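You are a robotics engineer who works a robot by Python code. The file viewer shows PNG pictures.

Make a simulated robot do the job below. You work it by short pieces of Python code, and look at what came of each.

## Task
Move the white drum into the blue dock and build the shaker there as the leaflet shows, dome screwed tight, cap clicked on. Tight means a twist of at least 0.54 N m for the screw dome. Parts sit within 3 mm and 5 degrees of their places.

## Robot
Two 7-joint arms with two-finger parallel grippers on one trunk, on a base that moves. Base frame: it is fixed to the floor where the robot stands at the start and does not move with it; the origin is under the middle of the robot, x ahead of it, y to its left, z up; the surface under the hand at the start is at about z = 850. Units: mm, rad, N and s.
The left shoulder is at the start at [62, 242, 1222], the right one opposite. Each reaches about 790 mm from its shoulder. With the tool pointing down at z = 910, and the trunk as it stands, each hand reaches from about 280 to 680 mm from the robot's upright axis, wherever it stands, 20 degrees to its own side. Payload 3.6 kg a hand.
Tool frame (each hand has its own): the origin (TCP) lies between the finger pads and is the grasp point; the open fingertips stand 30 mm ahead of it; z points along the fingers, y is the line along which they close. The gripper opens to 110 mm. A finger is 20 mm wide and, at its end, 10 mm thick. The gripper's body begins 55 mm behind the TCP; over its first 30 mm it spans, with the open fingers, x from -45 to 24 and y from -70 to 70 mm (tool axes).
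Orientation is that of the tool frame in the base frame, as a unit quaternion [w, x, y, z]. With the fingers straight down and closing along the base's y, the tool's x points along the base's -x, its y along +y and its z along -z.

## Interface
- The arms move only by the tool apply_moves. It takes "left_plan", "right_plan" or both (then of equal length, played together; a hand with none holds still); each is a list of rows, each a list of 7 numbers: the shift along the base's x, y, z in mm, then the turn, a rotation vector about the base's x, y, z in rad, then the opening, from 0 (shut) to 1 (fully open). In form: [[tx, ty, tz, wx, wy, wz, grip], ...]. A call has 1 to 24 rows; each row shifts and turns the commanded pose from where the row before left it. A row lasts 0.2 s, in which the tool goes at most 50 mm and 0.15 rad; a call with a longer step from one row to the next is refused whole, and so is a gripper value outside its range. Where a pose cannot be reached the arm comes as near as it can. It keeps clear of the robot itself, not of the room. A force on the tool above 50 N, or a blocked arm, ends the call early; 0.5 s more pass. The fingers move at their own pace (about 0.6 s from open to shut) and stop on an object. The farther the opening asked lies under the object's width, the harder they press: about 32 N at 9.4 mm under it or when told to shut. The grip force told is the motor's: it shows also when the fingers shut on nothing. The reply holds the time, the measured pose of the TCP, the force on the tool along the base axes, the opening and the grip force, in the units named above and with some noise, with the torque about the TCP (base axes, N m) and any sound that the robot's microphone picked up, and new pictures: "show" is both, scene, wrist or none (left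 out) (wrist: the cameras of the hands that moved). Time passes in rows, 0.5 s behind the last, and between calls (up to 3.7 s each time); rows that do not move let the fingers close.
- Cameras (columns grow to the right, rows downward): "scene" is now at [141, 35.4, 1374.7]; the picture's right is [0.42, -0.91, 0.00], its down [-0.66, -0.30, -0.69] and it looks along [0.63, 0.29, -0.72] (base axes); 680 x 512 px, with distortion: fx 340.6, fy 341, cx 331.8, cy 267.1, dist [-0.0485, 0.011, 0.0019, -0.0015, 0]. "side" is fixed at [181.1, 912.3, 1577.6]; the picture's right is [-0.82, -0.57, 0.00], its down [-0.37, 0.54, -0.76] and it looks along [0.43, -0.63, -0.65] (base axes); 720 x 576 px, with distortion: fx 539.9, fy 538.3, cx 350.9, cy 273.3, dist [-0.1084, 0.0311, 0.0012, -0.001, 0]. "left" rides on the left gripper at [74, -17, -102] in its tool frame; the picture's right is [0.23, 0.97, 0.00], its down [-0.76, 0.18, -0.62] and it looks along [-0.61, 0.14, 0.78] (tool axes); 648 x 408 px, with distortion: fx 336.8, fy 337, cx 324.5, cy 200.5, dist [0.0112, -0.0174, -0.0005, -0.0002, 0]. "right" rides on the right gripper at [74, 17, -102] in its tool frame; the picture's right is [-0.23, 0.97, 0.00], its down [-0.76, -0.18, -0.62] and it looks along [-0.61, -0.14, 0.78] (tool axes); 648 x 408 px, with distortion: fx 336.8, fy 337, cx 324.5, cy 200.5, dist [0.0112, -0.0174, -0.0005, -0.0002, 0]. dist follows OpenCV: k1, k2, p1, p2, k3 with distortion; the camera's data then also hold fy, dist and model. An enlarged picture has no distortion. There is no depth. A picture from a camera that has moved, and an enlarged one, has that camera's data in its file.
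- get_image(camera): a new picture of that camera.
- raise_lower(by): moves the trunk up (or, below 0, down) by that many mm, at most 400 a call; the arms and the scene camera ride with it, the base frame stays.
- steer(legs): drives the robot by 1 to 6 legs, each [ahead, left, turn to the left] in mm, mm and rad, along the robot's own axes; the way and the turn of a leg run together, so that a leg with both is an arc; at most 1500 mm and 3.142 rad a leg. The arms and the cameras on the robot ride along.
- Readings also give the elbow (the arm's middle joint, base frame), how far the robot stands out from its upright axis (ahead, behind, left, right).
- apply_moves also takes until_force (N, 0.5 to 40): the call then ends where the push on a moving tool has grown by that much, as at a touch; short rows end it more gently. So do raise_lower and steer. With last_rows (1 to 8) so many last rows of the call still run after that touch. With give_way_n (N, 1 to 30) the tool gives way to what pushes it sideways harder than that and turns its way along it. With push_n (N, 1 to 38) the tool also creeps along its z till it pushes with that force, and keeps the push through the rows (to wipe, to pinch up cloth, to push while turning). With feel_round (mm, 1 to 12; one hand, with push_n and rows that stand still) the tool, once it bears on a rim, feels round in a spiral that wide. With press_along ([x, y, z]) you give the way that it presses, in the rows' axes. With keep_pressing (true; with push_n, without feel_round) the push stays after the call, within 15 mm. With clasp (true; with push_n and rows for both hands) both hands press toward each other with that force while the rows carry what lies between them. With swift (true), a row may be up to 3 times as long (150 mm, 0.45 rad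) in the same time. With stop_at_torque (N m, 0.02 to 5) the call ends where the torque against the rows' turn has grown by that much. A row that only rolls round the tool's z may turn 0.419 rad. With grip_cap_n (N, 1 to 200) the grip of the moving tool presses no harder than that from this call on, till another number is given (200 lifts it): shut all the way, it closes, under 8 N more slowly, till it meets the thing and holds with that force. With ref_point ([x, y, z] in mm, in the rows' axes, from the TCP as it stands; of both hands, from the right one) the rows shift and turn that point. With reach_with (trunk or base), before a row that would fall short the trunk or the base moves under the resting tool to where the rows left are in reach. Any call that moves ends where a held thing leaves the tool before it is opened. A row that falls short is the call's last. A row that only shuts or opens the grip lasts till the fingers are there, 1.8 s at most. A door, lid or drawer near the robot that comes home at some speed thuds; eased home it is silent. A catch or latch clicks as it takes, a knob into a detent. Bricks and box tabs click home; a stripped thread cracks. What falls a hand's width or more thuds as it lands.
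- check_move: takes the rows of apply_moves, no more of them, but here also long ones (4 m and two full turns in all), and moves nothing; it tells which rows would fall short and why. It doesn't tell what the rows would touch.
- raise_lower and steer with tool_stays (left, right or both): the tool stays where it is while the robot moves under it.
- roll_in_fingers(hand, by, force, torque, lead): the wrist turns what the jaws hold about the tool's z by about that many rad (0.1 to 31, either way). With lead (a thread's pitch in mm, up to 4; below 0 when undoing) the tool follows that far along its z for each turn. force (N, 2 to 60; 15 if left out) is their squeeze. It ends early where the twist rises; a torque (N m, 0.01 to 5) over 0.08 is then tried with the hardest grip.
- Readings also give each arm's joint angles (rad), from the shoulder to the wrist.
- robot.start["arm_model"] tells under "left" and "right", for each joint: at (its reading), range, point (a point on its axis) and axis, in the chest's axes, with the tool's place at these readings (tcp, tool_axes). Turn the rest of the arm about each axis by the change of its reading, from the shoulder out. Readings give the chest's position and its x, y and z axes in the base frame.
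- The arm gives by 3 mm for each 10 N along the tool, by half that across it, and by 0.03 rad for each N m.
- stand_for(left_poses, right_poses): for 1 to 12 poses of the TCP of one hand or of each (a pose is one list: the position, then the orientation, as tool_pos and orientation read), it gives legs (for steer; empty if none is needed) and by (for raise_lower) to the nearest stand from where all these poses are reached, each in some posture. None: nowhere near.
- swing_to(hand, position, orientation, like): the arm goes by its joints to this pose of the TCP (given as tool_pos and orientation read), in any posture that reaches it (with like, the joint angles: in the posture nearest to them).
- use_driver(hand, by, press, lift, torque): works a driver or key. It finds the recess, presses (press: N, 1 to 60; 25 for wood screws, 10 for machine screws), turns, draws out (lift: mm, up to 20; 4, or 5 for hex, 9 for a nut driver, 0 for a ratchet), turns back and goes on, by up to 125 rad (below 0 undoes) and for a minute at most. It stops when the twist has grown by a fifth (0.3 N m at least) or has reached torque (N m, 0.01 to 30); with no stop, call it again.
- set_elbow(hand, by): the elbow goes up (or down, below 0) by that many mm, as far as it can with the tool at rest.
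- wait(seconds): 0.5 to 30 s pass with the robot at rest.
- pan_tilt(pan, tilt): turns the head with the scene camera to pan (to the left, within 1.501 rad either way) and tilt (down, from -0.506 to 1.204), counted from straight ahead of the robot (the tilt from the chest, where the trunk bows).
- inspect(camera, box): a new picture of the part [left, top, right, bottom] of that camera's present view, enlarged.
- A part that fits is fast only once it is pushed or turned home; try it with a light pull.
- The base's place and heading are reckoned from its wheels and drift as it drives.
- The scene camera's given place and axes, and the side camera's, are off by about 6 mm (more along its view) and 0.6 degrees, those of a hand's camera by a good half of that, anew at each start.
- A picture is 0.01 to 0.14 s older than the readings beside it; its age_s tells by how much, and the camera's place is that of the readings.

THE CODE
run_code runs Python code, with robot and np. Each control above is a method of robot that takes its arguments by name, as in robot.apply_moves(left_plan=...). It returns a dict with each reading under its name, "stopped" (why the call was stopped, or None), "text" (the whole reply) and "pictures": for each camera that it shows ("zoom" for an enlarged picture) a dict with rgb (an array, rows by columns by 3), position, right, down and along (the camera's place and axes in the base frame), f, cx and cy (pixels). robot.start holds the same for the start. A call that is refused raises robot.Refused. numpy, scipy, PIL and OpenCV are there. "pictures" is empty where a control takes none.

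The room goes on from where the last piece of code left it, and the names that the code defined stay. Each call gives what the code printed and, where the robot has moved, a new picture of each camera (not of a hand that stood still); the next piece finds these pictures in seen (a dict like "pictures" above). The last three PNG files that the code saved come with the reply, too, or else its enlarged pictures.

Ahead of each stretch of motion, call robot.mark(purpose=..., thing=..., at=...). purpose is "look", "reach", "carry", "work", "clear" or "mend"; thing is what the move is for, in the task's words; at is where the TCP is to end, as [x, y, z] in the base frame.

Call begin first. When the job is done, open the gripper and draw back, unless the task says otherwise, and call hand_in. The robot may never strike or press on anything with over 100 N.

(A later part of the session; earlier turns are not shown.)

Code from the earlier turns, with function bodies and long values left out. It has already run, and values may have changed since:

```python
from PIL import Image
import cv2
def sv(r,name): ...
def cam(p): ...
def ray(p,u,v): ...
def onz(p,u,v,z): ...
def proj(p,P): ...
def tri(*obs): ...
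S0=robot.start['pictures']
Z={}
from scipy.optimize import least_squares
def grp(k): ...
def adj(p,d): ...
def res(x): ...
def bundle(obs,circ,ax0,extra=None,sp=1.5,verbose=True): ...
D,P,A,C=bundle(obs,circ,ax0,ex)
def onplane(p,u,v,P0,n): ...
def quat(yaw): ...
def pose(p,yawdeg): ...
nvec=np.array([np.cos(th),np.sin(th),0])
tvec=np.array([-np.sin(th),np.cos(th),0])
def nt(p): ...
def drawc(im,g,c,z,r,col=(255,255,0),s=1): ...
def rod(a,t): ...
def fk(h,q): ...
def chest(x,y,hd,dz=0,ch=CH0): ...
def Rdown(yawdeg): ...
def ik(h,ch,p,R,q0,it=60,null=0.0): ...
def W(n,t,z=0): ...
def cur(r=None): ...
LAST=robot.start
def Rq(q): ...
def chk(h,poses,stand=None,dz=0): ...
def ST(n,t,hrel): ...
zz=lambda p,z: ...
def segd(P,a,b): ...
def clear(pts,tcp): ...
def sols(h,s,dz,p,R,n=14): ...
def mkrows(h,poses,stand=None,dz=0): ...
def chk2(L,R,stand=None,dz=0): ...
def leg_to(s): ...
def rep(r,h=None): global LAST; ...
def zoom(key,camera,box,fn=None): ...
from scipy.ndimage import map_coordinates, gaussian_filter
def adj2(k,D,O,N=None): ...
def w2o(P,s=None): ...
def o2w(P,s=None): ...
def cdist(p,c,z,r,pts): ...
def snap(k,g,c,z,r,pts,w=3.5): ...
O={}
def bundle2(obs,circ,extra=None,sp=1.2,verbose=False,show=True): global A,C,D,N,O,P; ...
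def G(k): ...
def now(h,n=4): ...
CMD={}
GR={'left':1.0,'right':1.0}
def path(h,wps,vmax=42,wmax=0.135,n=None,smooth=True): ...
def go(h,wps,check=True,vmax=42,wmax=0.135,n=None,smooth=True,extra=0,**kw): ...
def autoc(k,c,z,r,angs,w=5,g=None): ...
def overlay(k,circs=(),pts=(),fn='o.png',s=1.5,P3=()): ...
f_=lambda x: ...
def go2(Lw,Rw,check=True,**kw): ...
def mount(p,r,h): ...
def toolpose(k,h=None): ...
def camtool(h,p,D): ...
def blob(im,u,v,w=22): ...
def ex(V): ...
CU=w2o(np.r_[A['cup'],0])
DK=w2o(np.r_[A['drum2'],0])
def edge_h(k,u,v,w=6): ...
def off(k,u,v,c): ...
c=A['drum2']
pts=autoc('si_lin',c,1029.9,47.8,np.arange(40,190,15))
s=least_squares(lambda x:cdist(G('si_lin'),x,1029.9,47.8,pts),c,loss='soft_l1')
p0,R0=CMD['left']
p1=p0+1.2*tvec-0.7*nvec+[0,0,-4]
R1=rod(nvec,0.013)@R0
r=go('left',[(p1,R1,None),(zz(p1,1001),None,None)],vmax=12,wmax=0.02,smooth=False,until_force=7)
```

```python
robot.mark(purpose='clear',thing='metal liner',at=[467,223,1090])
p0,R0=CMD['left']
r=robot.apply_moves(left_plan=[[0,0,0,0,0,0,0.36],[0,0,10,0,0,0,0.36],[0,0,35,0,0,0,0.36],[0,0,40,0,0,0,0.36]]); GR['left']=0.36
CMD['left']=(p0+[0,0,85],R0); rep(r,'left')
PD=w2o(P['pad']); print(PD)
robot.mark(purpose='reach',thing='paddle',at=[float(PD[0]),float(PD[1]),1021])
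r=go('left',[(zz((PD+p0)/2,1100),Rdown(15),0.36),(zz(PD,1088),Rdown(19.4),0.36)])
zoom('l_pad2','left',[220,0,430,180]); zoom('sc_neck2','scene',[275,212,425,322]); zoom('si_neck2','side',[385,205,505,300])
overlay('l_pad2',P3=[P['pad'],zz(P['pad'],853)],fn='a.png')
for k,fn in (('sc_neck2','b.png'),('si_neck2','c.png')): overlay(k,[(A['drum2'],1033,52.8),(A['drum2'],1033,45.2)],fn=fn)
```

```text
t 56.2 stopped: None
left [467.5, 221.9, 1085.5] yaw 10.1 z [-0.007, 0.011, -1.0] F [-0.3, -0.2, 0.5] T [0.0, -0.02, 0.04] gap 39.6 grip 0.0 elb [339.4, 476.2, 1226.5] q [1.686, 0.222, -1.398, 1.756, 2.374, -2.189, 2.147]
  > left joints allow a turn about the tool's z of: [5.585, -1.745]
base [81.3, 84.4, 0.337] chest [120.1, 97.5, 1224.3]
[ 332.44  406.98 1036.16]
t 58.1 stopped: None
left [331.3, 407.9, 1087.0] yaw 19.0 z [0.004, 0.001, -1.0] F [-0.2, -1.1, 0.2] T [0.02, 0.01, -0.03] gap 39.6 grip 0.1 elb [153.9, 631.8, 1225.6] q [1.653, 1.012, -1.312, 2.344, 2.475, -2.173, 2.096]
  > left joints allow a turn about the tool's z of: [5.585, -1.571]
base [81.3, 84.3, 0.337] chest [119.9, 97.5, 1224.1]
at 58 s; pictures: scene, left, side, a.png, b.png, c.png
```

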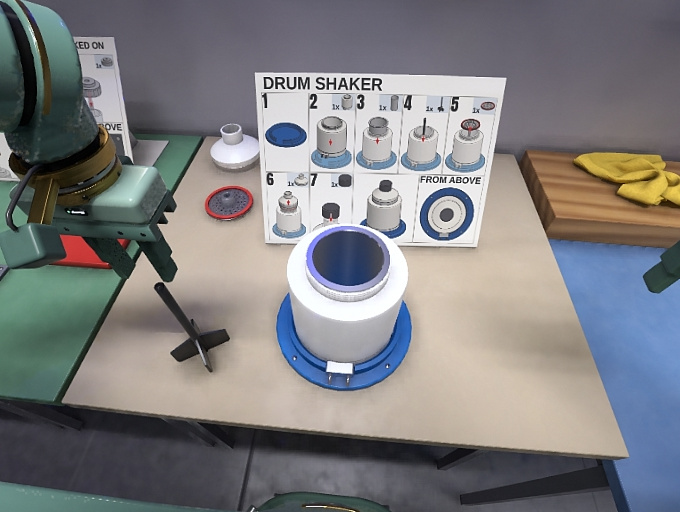

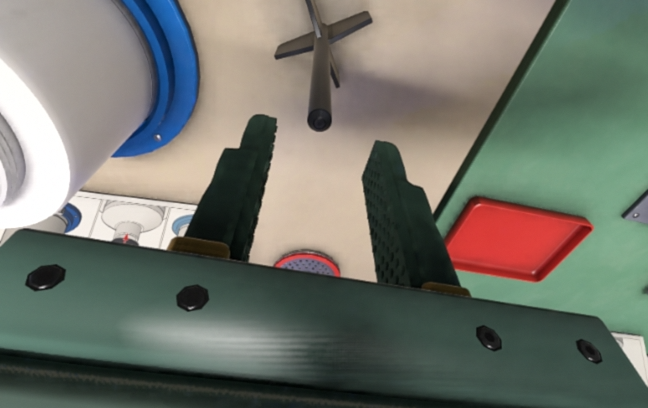

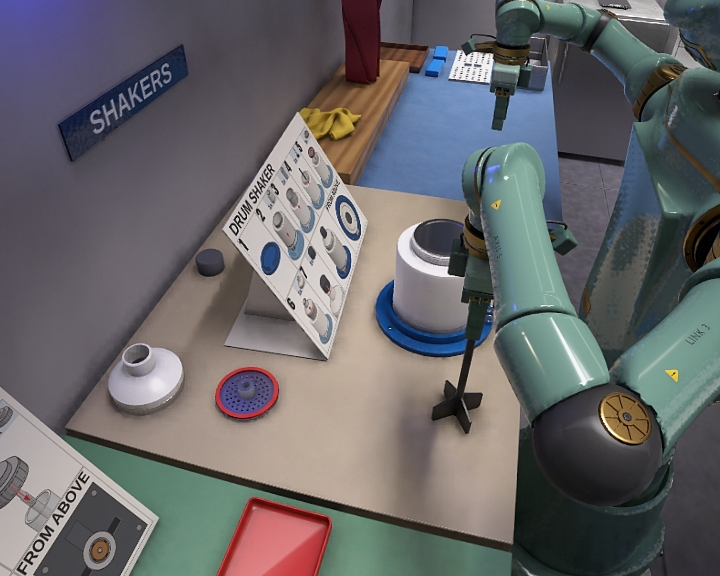

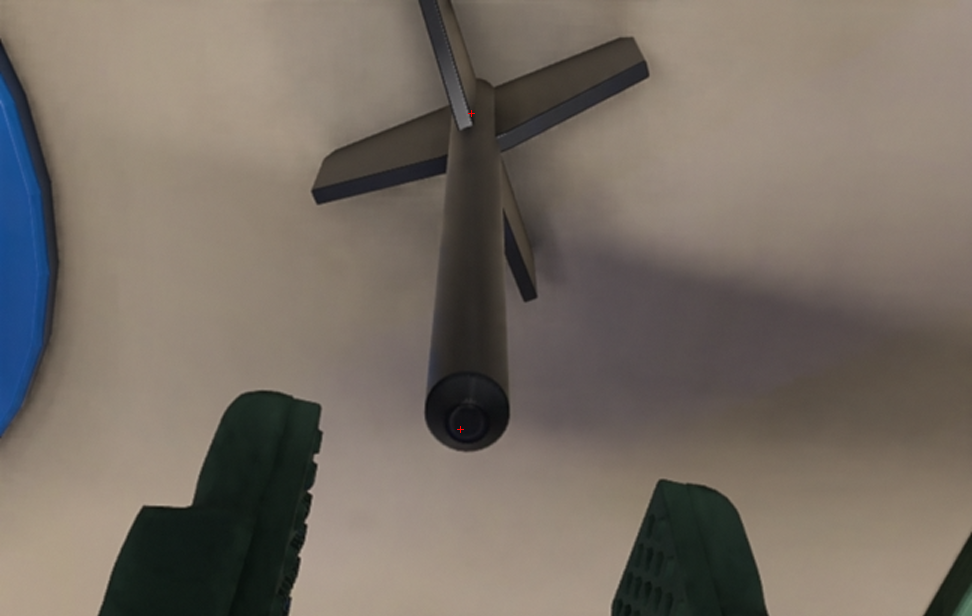

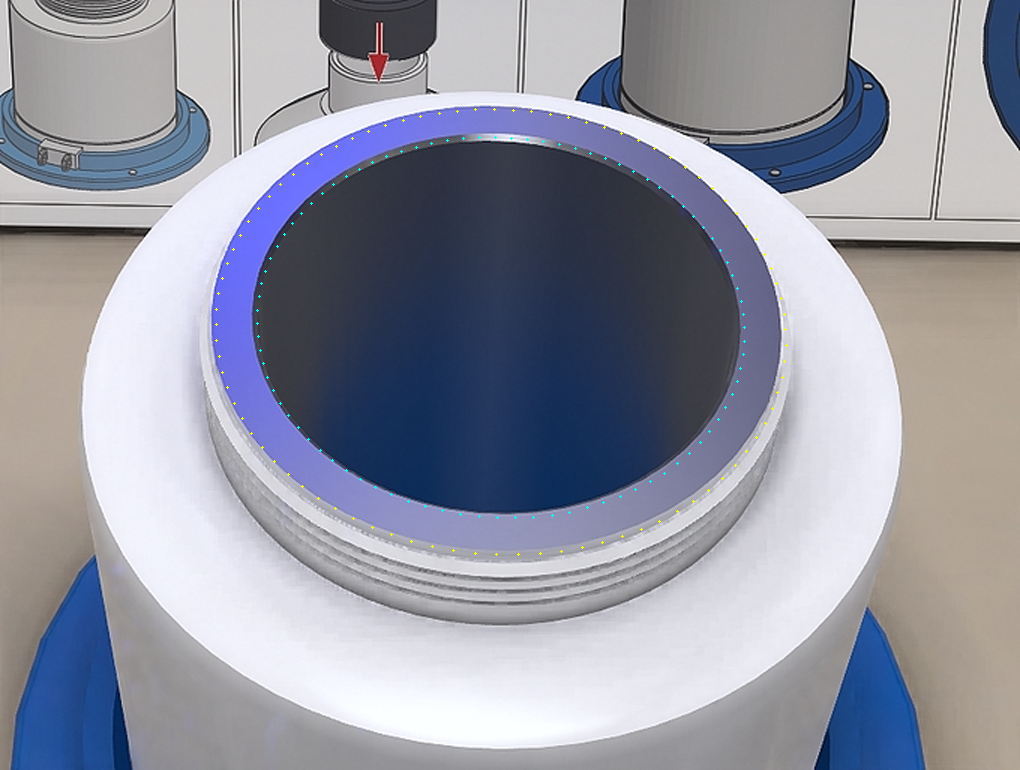

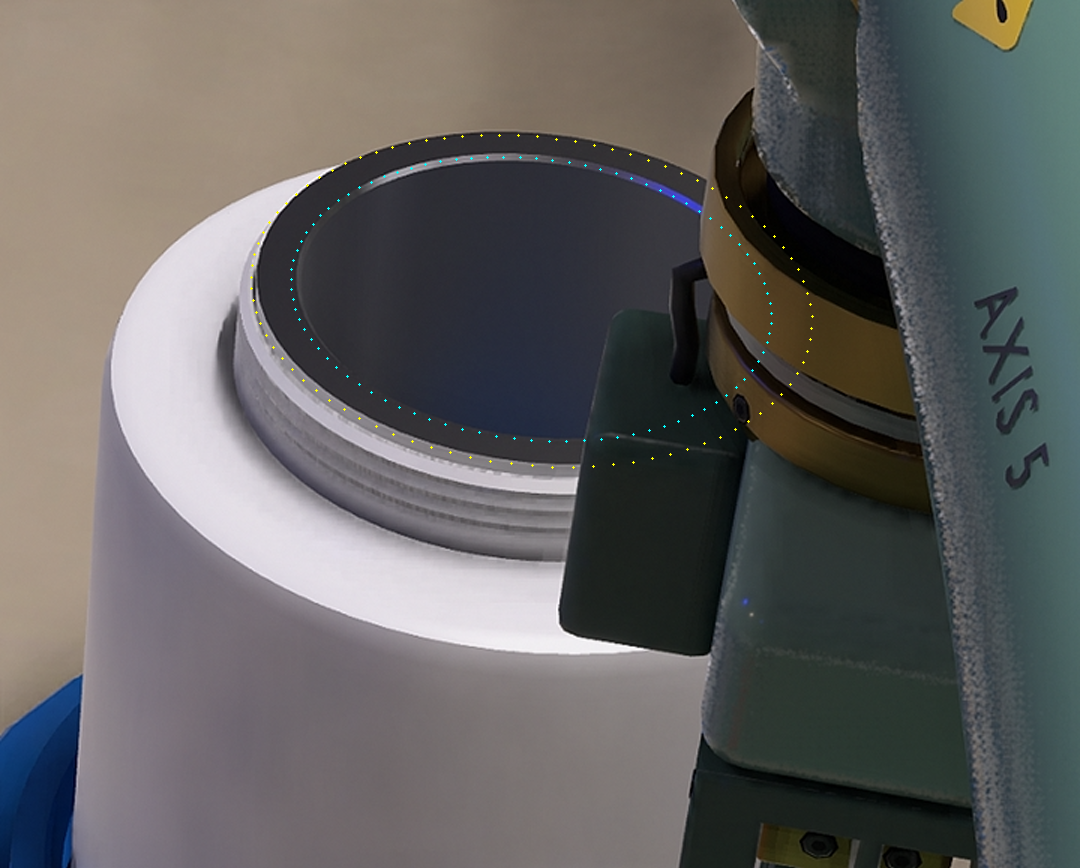

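```python
g=G('l_pad2'); pt=onz(g,311,281.5,1036.2); print('pad',pt,P['pad'])
a=onz(g,315/1.5,197/1.5,873); b=onz(g,647/1.5,69/1.5,873); print('span',np.linalg.norm(a-b),(a+b)/2)
def fitc(ks,c,z,r,angs,w=6,freez=True,freer=False):
    pts={k:autoc(k,c,z,r,a,w=w) for k,a in zip(ks,angs)}
    f=lambda x:np.concatenate([cdist(G(k),x[:2],x[2] if freez else z,x[3] if freer else r,pts[k]) for k in ks]+[[(x[2]-z)*0.01,(x[3]-r)*0.01]])
    s=least_squares(f,np.r_[c,z,r],loss='soft_l1'); print('fit',s.x.round(1),'rms',np.median(np.abs(s.fun)).round(2),len(s.fun)); return s.x
x=fitc(['sc_neck2','si_neck2'],A['drum2']+[-0.3,0.9],1034,52.8,[np.arange(0,360,12),np.arange(-70,130,12)],w=4)
LN=x[:2]
PD=w2o((pt+P['pad'])/2); DK=w2o(np.r_[LN,0])
r=go('left',[(zz(PD,1022),None,0.27)],vmax=30)
r=robot.apply_moves(left_plan=[[0,0,0,0,0,0,0.0]]); GR['left']=0.0; rep(r,'left')
zoom('l_padh0','left',[220,0,430,260])
if 8<r['left_finger_gap']<16:
    robot.mark(purpose='carry',thing='paddle',at=[float(DK[0]),float(DK[1]),1046])
    r=go('left',[(zz(PD*0.95+DK*0.05,1090),None,None),(zz(PD*0.6+DK*0.4,1205),None,None),(zz(DK,1213),Rdown(12),None)])
    zoom('l_padh1','left',[160,0,480,240],'a.png')
    zoom('sc_pad','scene',[285,170,415,310],'b.png'); zoom('si_pad','side',[385,160,505,290],'c.png')
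```

```text
pad [ 331.41  408.41 1036.2 ] [ 332.8   408.23 1036.16]
span 88.35212050375976 [332.61 409.65 873.  ]
fit [ 468.2  224.7 1034.6   52.8] rms 0.68 44
t 59.6 stopped: None
left [330.3, 405.8, 1022.5] yaw 19.5 z [0.0, 0.0, -1.0] F [0.1, -0.5, -0.5] T [-0.03, 0.03, 0.01] gap 29.3 grip 0.0 elb [151.8, 628.3, 1179.6] q [1.431, 1.016, -1.318, 2.367, 2.211, -2.087, 2.042]
  > left joints allow a turn about the tool's z of: [5.585, -1.047]
base [81.3, 84.4, 0.337] chest [119.7, 98.3, 1222.7]
t 60.1 stopped: None
left [330.7, 406.0, 1022.9] yaw 19.5 z [-0.002, -0.0, -1.0] F [0.3, 0.4, -0.1] T [0.04, 0.02, -0.01] gap 11.1 grip 31.8 elb [151.2, 631.1, 1179.6] q [1.433, 1.016, -1.318, 2.365, 2.213, -2.087, 2.04]
  > left_mean force: [-0.16, -0.23, 0.27]
  > right_mean force: [-0.09, -0.18, -0.06]
  > left joints allow a turn about the tool's z of: [5.585, -1.047]
base [81.3, 84.4, 0.337] chest [119.6, 98.3, 1222.6]
t 62.7 stopped: None
left [465.8, 224.1, 1214.1] yaw 12.0 z [0.0, -0.002, -1.0] F [-0.6, -0.4, -0.5] T [0.04, 0.01, 0.0] gap 11.1 grip 31.6 elb [321.5, 463.7, 1327.0] q [1.995, 0.208, -1.368, 1.609, 2.719, -2.279, 2.175]
  > left joints allow a turn about the tool's z of: [5.411, -1.396]
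base [81.3, 84.4, 0.337] chest [118.5, 99.0, 1228.5]
at 63 s; pictures: scene, left, side, a.png, b.png, c.png
```

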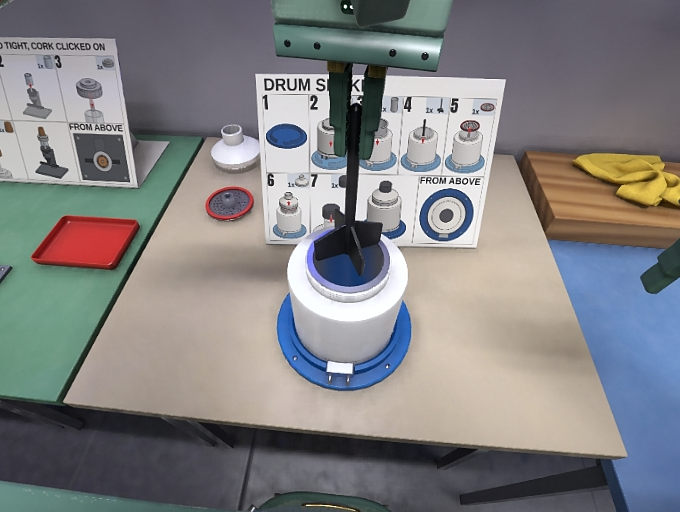

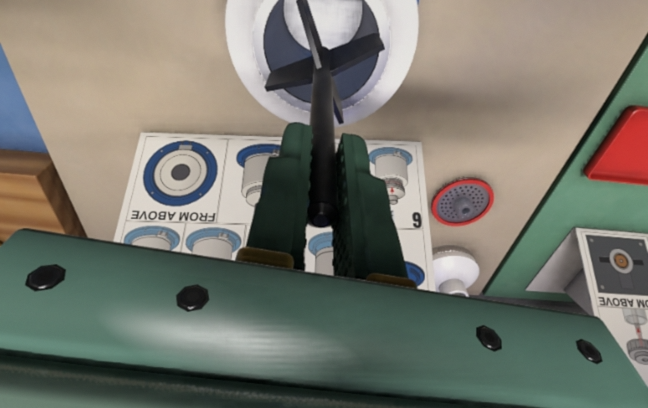

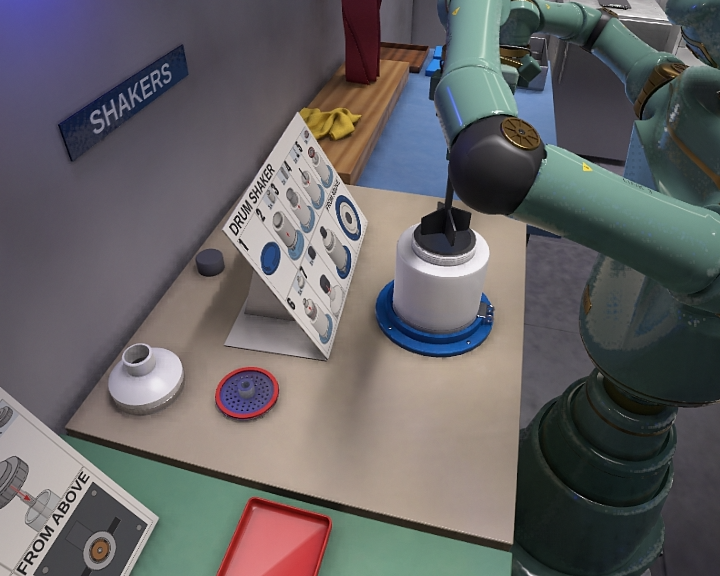

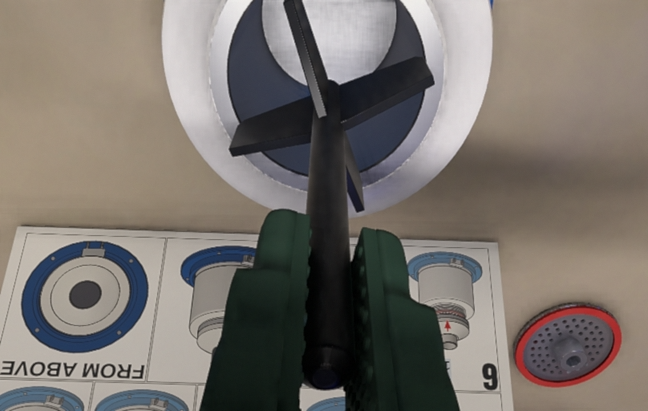

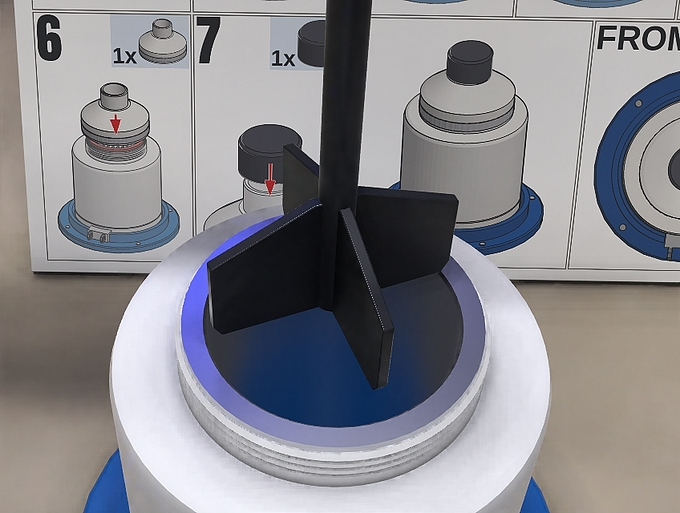

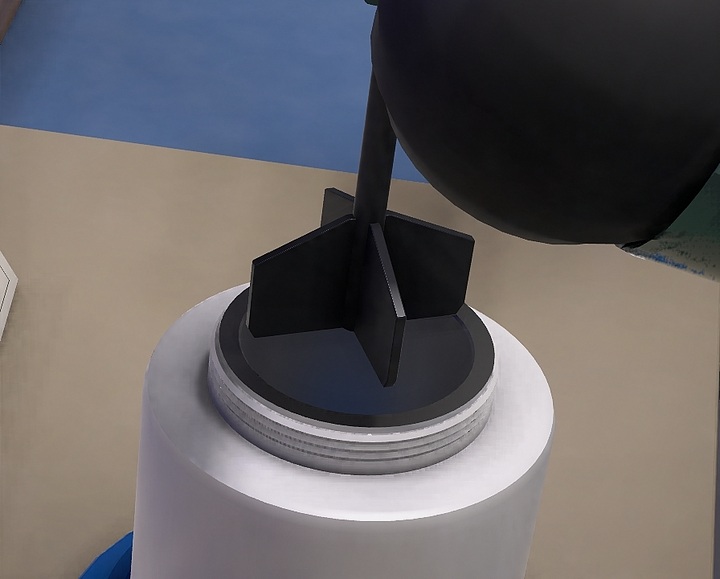

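```python
c=LN
def axis_off(k,v,ul,ur,c):
    a=off(k,*edge_h(k,ul,v,5),c); b=off(k,*edge_h(k,ur,v,5),c); print(k,v,'mid %.2f dia %.1f z %d'%((a[0]+b[0])/2,abs(a[0]-b[0]),a[1]),a[2]); return (a[0]+b[0])/2,a[2]
axis_off('sc_pad',180,320,359,c); axis_off('sc_pad',100,323,365,c); axis_off('sc_pad',10,327,372,c)
axis_off('si_pad',195,357,388,c); axis_off('si_pad',150,362,393,c)
axis_off('l_padh1',180,309,346,c)
fitc(['sc_pad'],c,1034.6,52.8,[np.arange(110,290,10)],w=4,freez=False);fitc(['si_pad'],c,1034.6,52.8,[np.arange(20,200,10)],w=4,freez=False);fitc(['l_padh1'],c,1034.6,45.2,[np.r_[50:130:10,270:340:10]],w=6,freez=False)
print(tri((G('sc_pad'),378,388),(G('si_pad'),456,316)),tri((G('sc_pad'),216,333),(G('si_pad'),389,386)))
print(proj(G('l_padh1'),[[*c,1065]]),(np.array([231,151])+[430,80])/2)
print(o2w(LAST['left_tool_pos']),c)
```

```text
sc_pad 180 mid 1.54 dia 12.1 z 1102 [-0.37  0.93]
sc_pad 100 mid 1.62 dia 11.8 z 1133 [-0.37  0.93]
sc_pad 10 mid 1.74 dia 11.8 z 1164 [-0.37  0.93]
si_pad 195 mid 1.10 dia 11.8 z 1100 [0.92 0.39]
si_pad 150 mid 1.12 dia 11.7 z 1120 [0.92 0.39]
l_padh1 180 mid 1.33 dia 11.8 z 1141 [-0.33  0.94]
fit [ 468.5  224.8 1034.6   52.8] rms 0.22 14
fit [ 468.   224.6 1034.6   52.8] rms 0.29 15
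fit [ 467.1  224.  1034.6   45.2] rms 0.42 15
(array([ 440.47,  197.97, 1042.87]), [1.1, 1.1]) (array([ 439.73,  255.17, 1044.12]), [0.5, 0.5])
[[326.   106.52]] [330.5 115.5]
[ 466.61  225.69 1214.1 ] [468.2  224.71]
at 63 s; pictures: none, as the robot has not moved
```

```python
p0,R0=CMD['left']; p1=p0-1.4*tvec-1.1*nvec+[0,0,-3]
r=go('left',[(p1,None,None),(zz(p1,1042),None,None)],vmax=12,smooth=False,until_force=4)
zoom('l_padh2','left',[100,0,540,280],'a.png')
```

```text
t 70.1 stopped: stopped in row 16 (left hand): the force on the tool changed by as much as was asked; the commanded pose now lies on the row's line, as far along as the tool got
left [464.6, 221.6, 1052.8] yaw 11.9 z [0.0, 0.0, -1.0] F [-0.7, 0.3, -0.6] T [-0.01, -0.04, 0.01] gap 11.1 grip 32.5 elb [333.6, 479.1, 1196.9] q [1.6, 0.234, -1.405, 1.789, 2.258, -2.145, 2.159]
  > left joints allow a turn about the tool's z of: [5.585, -1.745]
  > stopped in row 16 (left hand): the force on the tool changed by as much as was asked; the commanded pose now lies on the row's line, as far along as the tool got
base [81.3, 84.4, 0.337] chest [119.5, 98.1, 1223.6]
at 70 s; pictures: scene, left, side, a.png
```

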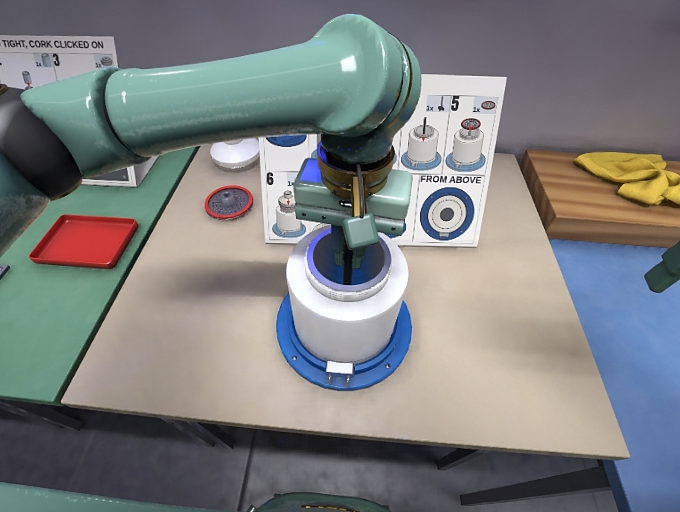

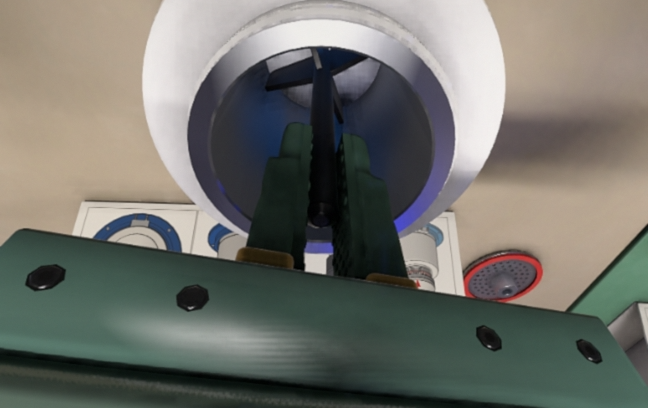

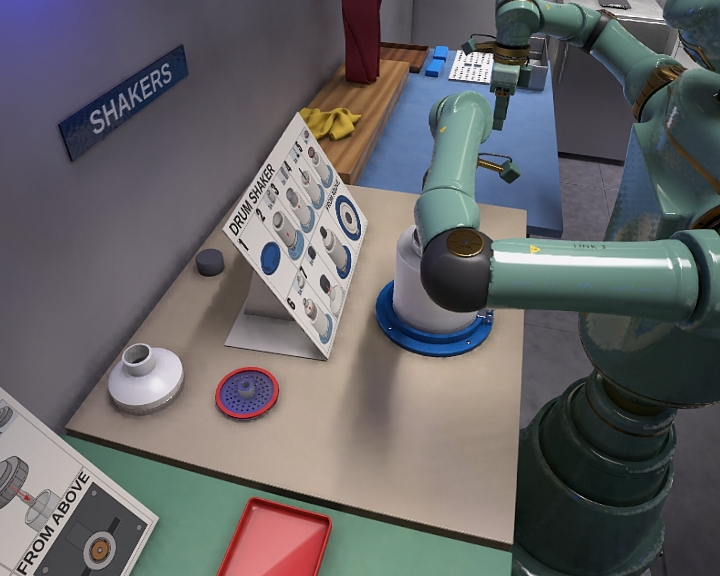

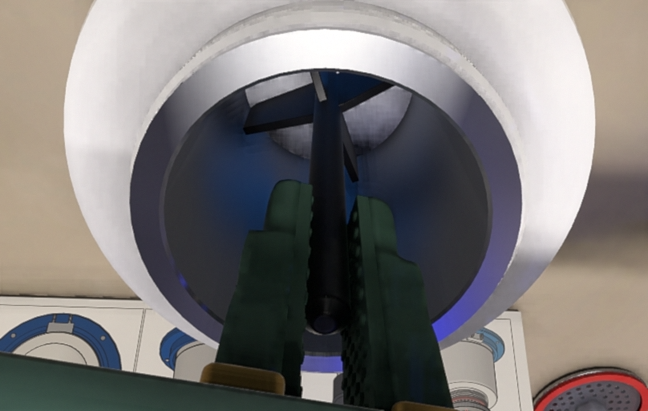

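```python
robot.mark(purpose='clear',thing='paddle',at=[465,222,1125])
p0,R0=CMD['left']
r=robot.apply_moves(left_plan=[[0,0,-1.5,0,0,0,0.0],[0,0,0,0,0,0,0.27],[0,0,10,0,0,0,0.27],[0,0,32,0,0,0,0.3],[0,0,32,0,0,0,0.36]]); GR['left']=0.36
CMD['left']=(p0+[0,0,72.5],R0); rep(r,'left')
zoom('l_shaft','left',[160,0,480,200],'a.png')
zoom('si_torso','side',[500,180,720,480])
bx=o2w([81.3,84.4,0])[:2]
overlay('si_torso',[(bx,850,100),(bx,950,130),(bx,735,105),(bx,626,129)],fn='b.png')
zoom('r_base','right',[60,80,400,330],'c.png');
```

```text
t 71.8 stopped: None
left [465.4, 222.5, 1124.7] yaw 11.9 z [0.0, -0.002, -1.0] F [0.2, 0.4, -0.4] T [0.0, -0.01, -0.02] gap 39.3 grip 0.1 elb [334.0, 475.7, 1258.4] q [1.785, 0.234, -1.388, 1.745, 2.47, -2.183, 2.173]
  > left joints allow a turn about the tool's z of: [5.585, -1.745]
base [81.3, 84.4, 0.337] chest [119.7, 97.9, 1224.0]
at 72 s; pictures: scene, left, side, a.png, b.png, c.png
```

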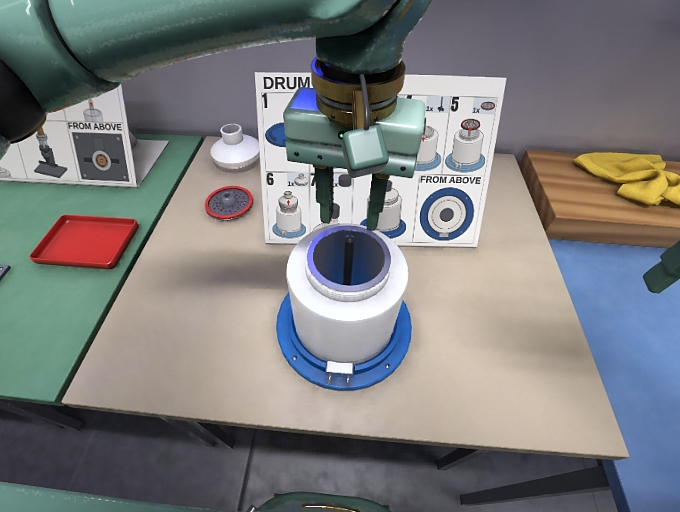

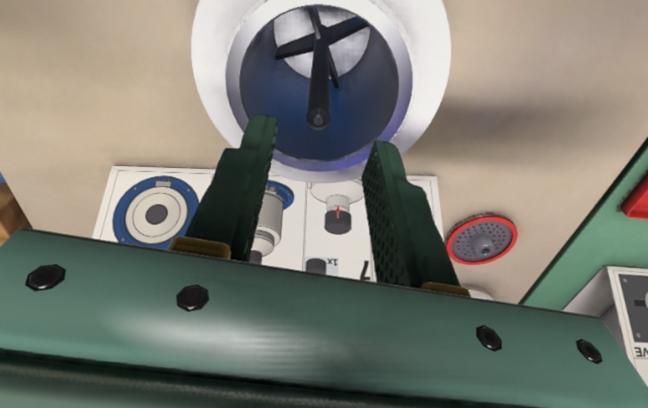

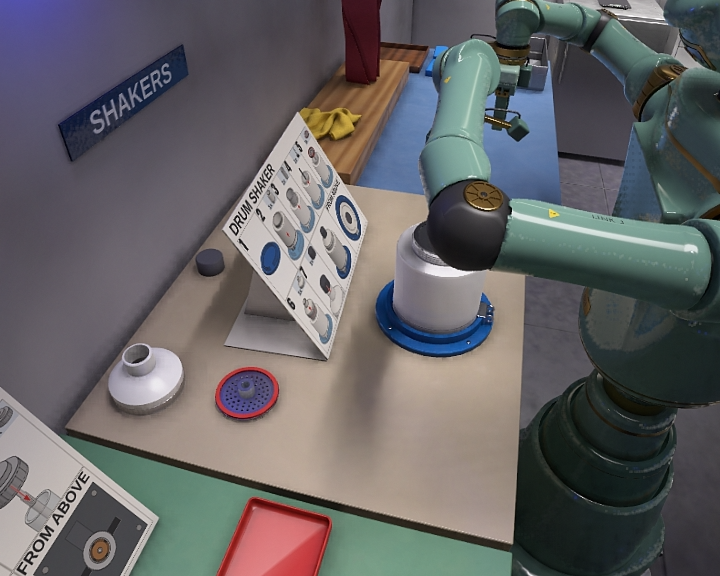

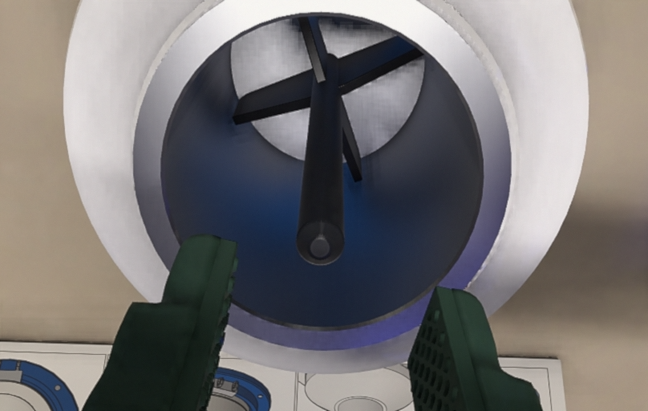

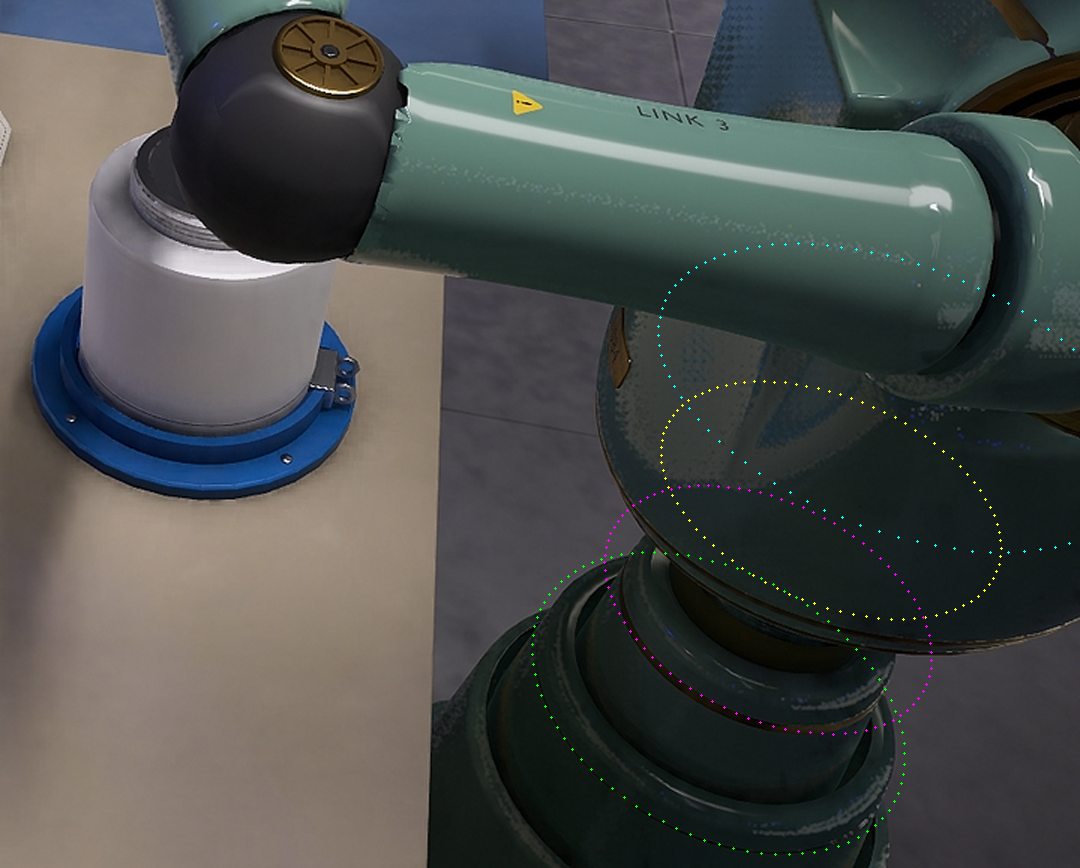

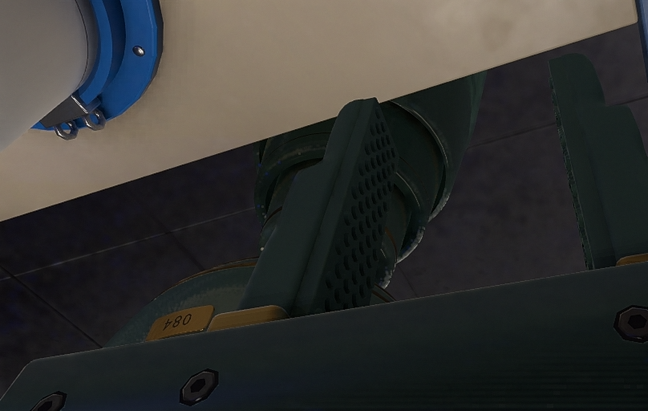

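```python
g=G('si_torso'); g2=G('r_base')
rim=np.array([(597,400),(612,470),(650,530),(720,585),(800,625),(880,650),(950,655),(1020,648),(1075,630)])/1.5
rim2=[(105,340),(140,305),(185,277),(225,264),(255,260)]
def ell(x,a):
    # x: cx(ahead), z, ra, rb ; robot frame, pitched with chest
    Rb=rod([0,0,1],0.337); Rp=rod([0,1,0],x[4])
    Q=np.c_[x[2]*np.cos(a),x[3]*np.sin(a),0*a]@Rp.T+[x[0],0,x[1]]
    return Q@Rb.T+[bx[0],bx[1],0]
def dd(g,pts,x):
    q=proj(g,ell(x,np.linspace(0,2*np.pi,3000))); return [np.linalg.norm(q-p,axis=1).min() for p in pts]
for z0 in (800,860,900):
    s=least_squares(lambda x:np.r_[dd(g,rim,x),dd(g2,rim2,x),(x[4]-0.117)*30],[0,z0,150,140,0.117],diff_step=1e-3); print(s.x.round(2),s.fun.round(1))
xr=s.x
overlay('si_torso',P3=ell(xr,np.linspace(0,6.28,50)),fn='a.png',s=1)
overlay('r_base',P3=ell(xr,np.linspace(0,6.28,50)),fn='b.png',s=1)
g=G('l_shaft'); zoom('sc_shaft','scene',[300,215,400,300],'c.png')
for z in (1060,1063,1066): print(onz(g,319.5,245.5,z))
```

```text
[  6.84 922.91 149.35 184.24   0.23] [2.3 0.  1.5 1.1 1.7 0.2 0.5 0.2 0.4 3.9 4.1 1.2 2.  3.5 3.5]
[  6.19 926.69 150.5  186.63   0.26] [1.9 0.  1.2 1.3 1.7 0.4 0.1 0.2 0.1 3.1 4.  1.1 1.9 3.3 4.4]
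[  5.36 928.32 151.55 187.49   0.28] [1.7 0.1 1.2 1.3 1.5 0.6 0.2 0.2 0.5 3.  3.8 1.1 1.9 3.2 4.8]
[ 470.25  225.73 1060.  ]
[ 468.94  225.18 1063.  ]
[ 467.64  224.62 1066.  ]
at 72 s; pictures: a.png, b.png, c.png
```

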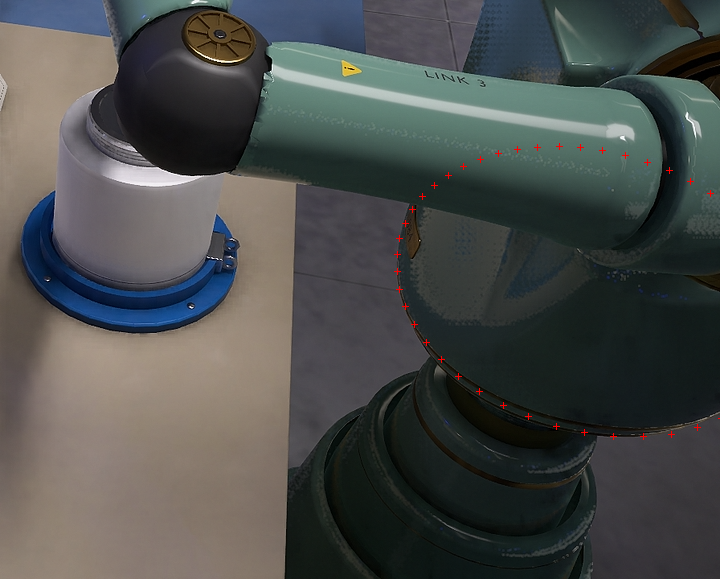

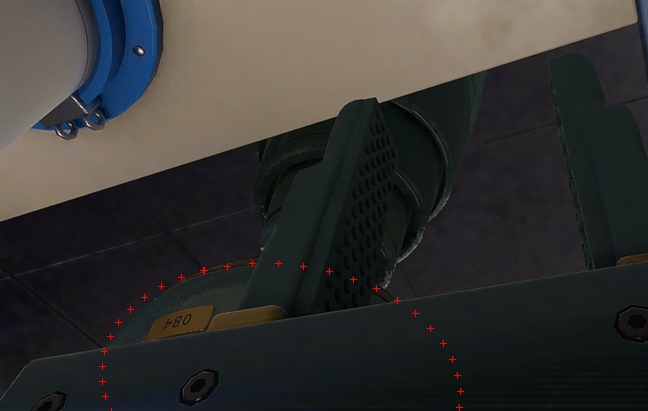

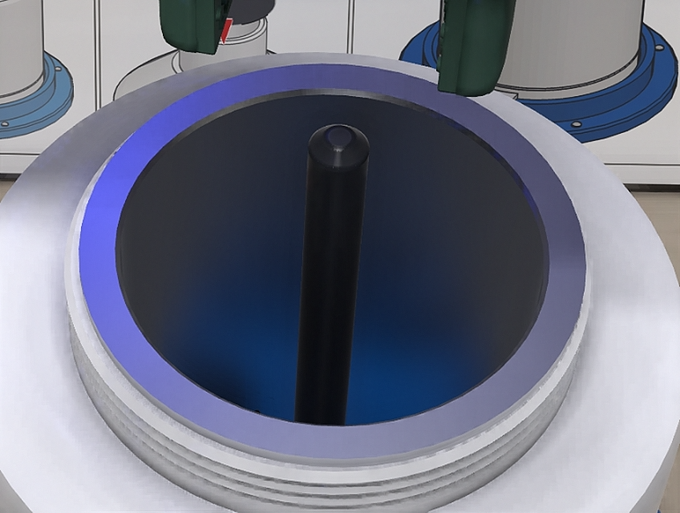

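```python
SH=tri((G('sc_shaft'),339,136),(G('l_shaft'),319.5,245.5)); print('shaft',SH); SH=SH[0]
LE=np.array([W((676+(824-676)*a)+(233-t)*0.07,t,853+(1118-853)*a) for a in np.linspace(0,1,24) for t in np.linspace(-192,233,40)])
def body(h,ch,q):
    t,R,pts,axs=fk(h,q); Wd=lambda p:ch[1]@p+ch[0]
    sh,el,wr,tcp=Wd(pts[1]),Wd(pts[3]),Wd(pts[5]),Wd(t); Rw=ch[1]@R
    a6=ch[1]@axs[5]; a6=a6*np.sign(-(a6@Rw[:,2])); hs=wr+a6*55
    f0=Wd(pts[4])
    caps=[(sh,el,55),(el,f0,52),(f0,wr,42),(f0,hs,42),(wr,hs,48),(wr,tcp-Rw[:,2]*110,48)]
    for x in (-25,5): caps.append((tcp+Rw@[x,-50,-78],tcp+Rw@[x,50,-78],27))
    caps.append((tcp+Rw@[80,-17,-112],tcp+Rw@[30,0,-135],26))
    return caps,el
def clear2(h,ch,q):
    caps,el=body(h,ch,q)
    lf=[segd(LE,a,b)-r for a,b,r in caps]
    wall=min(1043-max(a@nvec,b@nvec)-r for a,b,r in caps)
    dm_=np.array([[*LN,z] for z in (1000,1030,1060,1090)]); drum=min(segd(dm_,a,b)-r-45 for a,b,r in caps[:4])
    return round(min(lf)),int(np.argmin(lf)),round(wall),round(drum),round(el[2])
st=np.r_[A['str'],0]; dm=zz(P['dome'],0); dk=np.r_[LN,0]
for s in [ST(190,150,-35),ST(185,150,-40),ST(180,170,-40)]:
    y0=np.degrees(s[2]); ch=chest(*s); q=np.array(LAST['left_joint angles'])
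    print('stand',nt(s),round(y0-19.4))
    for nm,p,yw in [('dk',zz(dk,1130),-20),('sth',zz(st,1050),-60),('st',zz(st,894),-60),('dk',zz(dk,1075),-20),('dmh',zz(dm,1100),0),('dm',zz(dm,940),0),('dk',zz(dk,1120),60)]:
        q,e,pts=ik('left',ch,p,Rdown(yw),q,it=150); print('  ',nm,round(e,4),q.round(2),clear2('left',ch,q))
    print(chk2([(zz(dk,1130),Rdown(-20)),(zz(st,1100),Rdown(-60)),(zz(st,894),Rdown(-60)),(zz(st,1110),Rdown(-60)),(zz(dk,1110),Rdown(-30)),(zz(dk,1075),Rdown(-30)),(zz(dk,1130),Rdown(-30)),(zz(st,1100),Rdown(0)),(zz(dm,1000),Rdown(0)),(zz(dm,940),Rdown(0)),(zz(dm,1000),Rdown(0)),(zz(st,1150),Rdown(20)),(zz(dk,1160),Rdown(50)),(zz(dk,1110),Rdown(50))],[None],s)[:300])
```

```text
shaft (array([ 464.09,  222.8 , 1074.32]), [0.3, 0.3])
stand [190. 150.] -35
   dk 0.0001 [ 1.85  0.61 -1.37  2.27  2.59 -2.11  2.34] (158, 0, 301, 141, 1273)
   sth 0.0001 [ 1.23  1.52 -1.04  1.86  2.24 -2.02  0.23] (48, 6, 177, 220, 1217)
   st 0.0 [ 0.97  1.43 -1.22  1.75  1.83 -1.46 -0.02] (33, 6, 177, 220, 1184)
   dk 0.0 [ 1.65  0.6  -1.36  2.32  2.41 -2.14  2.38] (118, 0, 297, 86, 1217)
   dmh 0.0 [ 1.58  0.99 -0.95  0.74  2.02 -2.38  0.83] (118, 7, 22, 214, 1218)
   dm 0.0 [ 1.22  0.96 -0.91  0.7   1.79 -1.87  0.53] (87, 3, 22, 209, 1149)
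   dk 0.0 [ 2.67  0.41 -2.25  2.28  2.56 -1.14  2.96] (247, 6, 403, 133, 1457)
every row is in reach
stand [185. 150.] -40
   dk 0.0 [ 1.87  0.72 -1.37  2.34  2.61 -2.1   2.38] (152, 0, 292, 141, 1274)
   sth 0.0 [ 1.42  1.68 -1.27  1.89  2.24 -1.95  0.17] (48, 6, 177, 202, 1232)
   st 0.0 [ 1.26  1.57 -1.59  1.79  1.84 -1.33 -0.07] (33, 6, 177, 202, 1210)
   dk 0.0 [ 1.74  0.73 -1.45  2.39  2.38 -2.03  2.35] (124, 0, 288, 87, 1238)
   dmh 0.0 [ 1.68  1.17 -1.24  0.82  2.16 -2.26  0.79] (118, 7, 22, 201, 1230)
   dm 0.0 [ 1.29  1.15 -1.25  0.78  2.01 -1.72  0.5 ] (88, 4, 22, 198, 1172)
   dk 0.0 [ 2.77  0.46 -2.37  2.35  2.57 -1.08  2.94] (247, 6, 406, 133, 1468)
every row is in reach
stand [180. 170.] -40
   dk 0.0 [ 1.86  0.67 -1.38  2.27  2.59 -2.11  2.36] (155, 0, 298, 141, 1272)
   sth 0.0001 [ 1.33  1.62 -1.18  1.87  2.24 -1.96  0.22] (48, 6, 178, 221, 1229)
   st 0.0 [ 1.14  1.52 -1.44  1.77  1.84 -1.37 -0.02] (33, 6, 177, 221, 1202)
   dk 0.0 [ 1.69  0.68 -1.41  2.32  2.39 -2.08  2.36] (122, 0, 294, 87, 1228)
   dmh 0.0 [ 1.63  1.11 -1.12  0.78  2.11 -2.31  0.83] (118, 7, 22, 218, 1225)
   dm 0.0 [ 1.25  1.08 -1.1   0.74  1.93 -1.78  0.53] (88, 4, 22, 214, 1163)
   dk 0.0 [ 2.71  0.43 -2.34  2.28  2.57 -1.12  2.95] (247, 6, 404, 133, 1462)
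every row is in reach
at 72 s; pictures: scene, side
```

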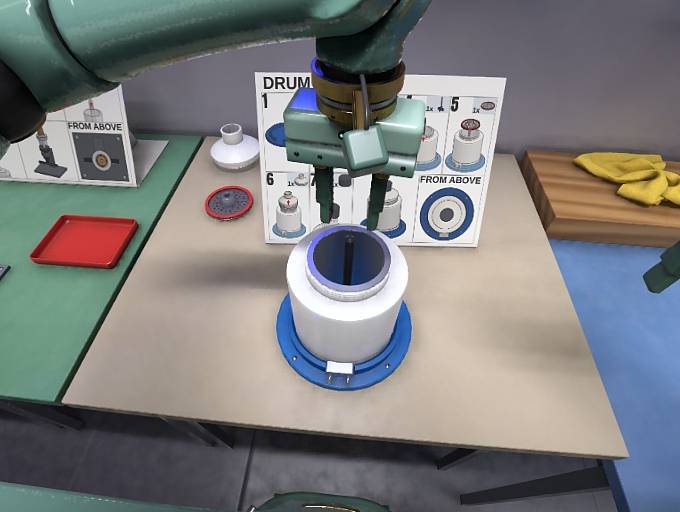

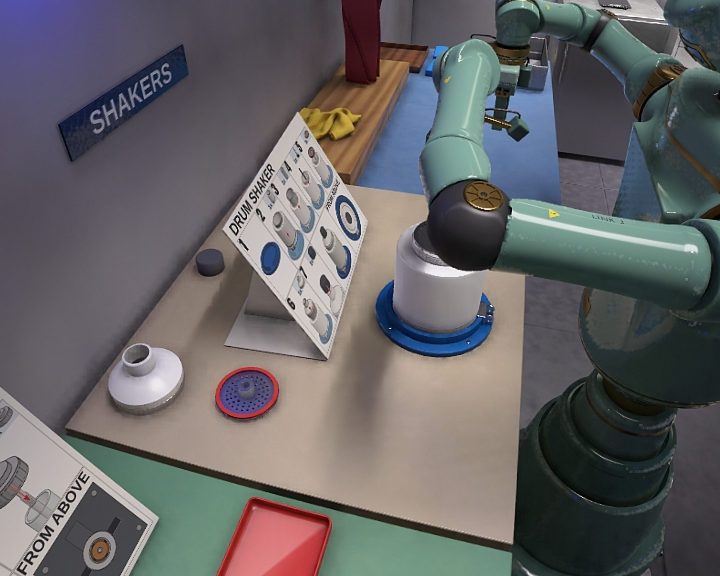

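```python
g=G('si_col')
for nm,uv,z in [('wheelA',(85,520),70),('wheelA2',(175,572),70),('wheelB',(610,560),70),('skirt1',(88,350),190),('skirt2',(130,500),190),('skirt3',(300,570),190),('skirt4',(560,565),190),('skirt5',(632,470),190),('skirt6',(190,135),190)]:
    p=onz(g,*uv,z); print(nm,p.round(0),round(np.hypot(p[0],p[1]+3.5)),round(np.degrees(np.arctan2(p[1]+3.5,p[0]))))
zoom('sc_leg','scene',[0,380,280,512],'a.png')
Image.fromarray(np.clip(Z['sc_leg']['rgb']*2.0,0,255).astype(np.uint8)).save('a.png')
im=np.clip(S0['scene']['rgb'][360:512,0:280]*2.0,0,255).astype(np.uint8); Image.fromarray(cv2.resize(im,None,fx=3,fy=3,interpolation=cv2.INTER_CUBIC)).save('b.png')
```

```text
wheelA [136. 217.  70.] 259 58
wheelA2 [ 48. 213.  70.] 221 77
wheelB [-291.  -32.   70.] 293 -174
skirt1 [194. 122. 190.] 231 33
skirt2 [112. 233. 190.] 262 65
skirt3 [-31. 205. 190.] 211 98
skirt4 [-218.   73.  190.] 231 161
skirt5 [-260.  -52.  190.] 264 -169
skirt6 [ 189. -173.  190.] 254 -42
at 72 s; pictures: a.png, b.png
```

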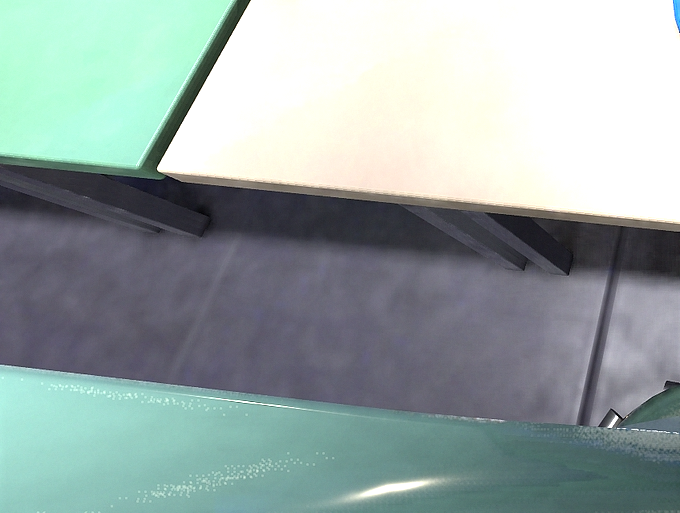

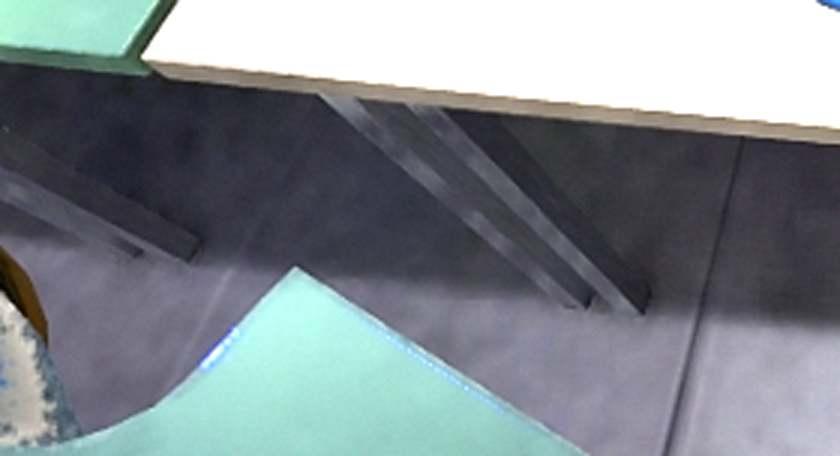

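```python
print(nt(onz(G('sc_leg'),567,274,0)))
s2=ST(185,165,-40); p=w2o([s2[0],s2[1],0]); s2=(p[0],p[1],s2[2]-O[1][2]); lg=leg_to(s2); print(lg)
STo=w2o(st)
robot.mark(purpose='reach',thing='strainer',at=[float(STo[0]),float(STo[1]),894])
r=rep(robot.steer(legs=[lg],tool_stays='left'))
stand=2; O[2]=O[1].copy()
r=rep(robot.pan_tilt(pan=0.68,tilt=0.85))
```

```text
[425. 424.]
[36.64052222230208, 135.16080568490034, -0.6990589882946678]
t 77.8 stopped: None
left [464.1, 227.2, 1124.4] yaw 12.6 z [-0.002, -0.0, -1.0] F [-0.9, -1.1, -0.5] T [0.0, -0.02, 0.01] gap 39.3 grip 0.1 elb [552.0, 502.1, 1295.3] q [1.955, 0.691, -1.499, 2.3, 2.532, -1.969, 2.84]
right [331.8, -207.0, 1129.6] yaw 154.6 z [0.001, 0.004, -1.0] F [0.4, 0.1, -0.1] T [-0.01, 0.02, 0.03] gap 44.1 grip 0.1 elb [88.8, -343.7, 1244.2] q [1.869, 1.318, -1.412, 2.248, -2.129, 2.258, 0.246]
base [112.6, 215.2, -0.352] chest [154.5, 201.4, 1225.6]
t 79.2 stopped: None
left [463.9, 227.0, 1124.4] yaw 12.6 z [-0.002, -0.0, -1.0] F [-0.2, -0.6, 1.0] T [-0.01, 0.02, 0.03] gap 39.3 grip 0.0 elb [549.7, 503.5, 1294.9] q [1.953, 0.691, -1.499, 2.3, 2.532, -1.969, 2.84]
right [331.7, -207.1, 1129.6] yaw 154.6 z [0.001, 0.004, -1.0] F [-0.2, -0.3, 0.3] T [-0.03, -0.01, 0.0] gap 44.1 grip 0.0 elb [88.8, -343.7, 1244.2] q [1.869, 1.318, -1.412, 2.248, -2.129, 2.258, 0.246]
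base [112.6, 215.1, -0.352] chest [154.3, 201.3, 1225.6]
at 79 s; pictures: scene, right, side
```

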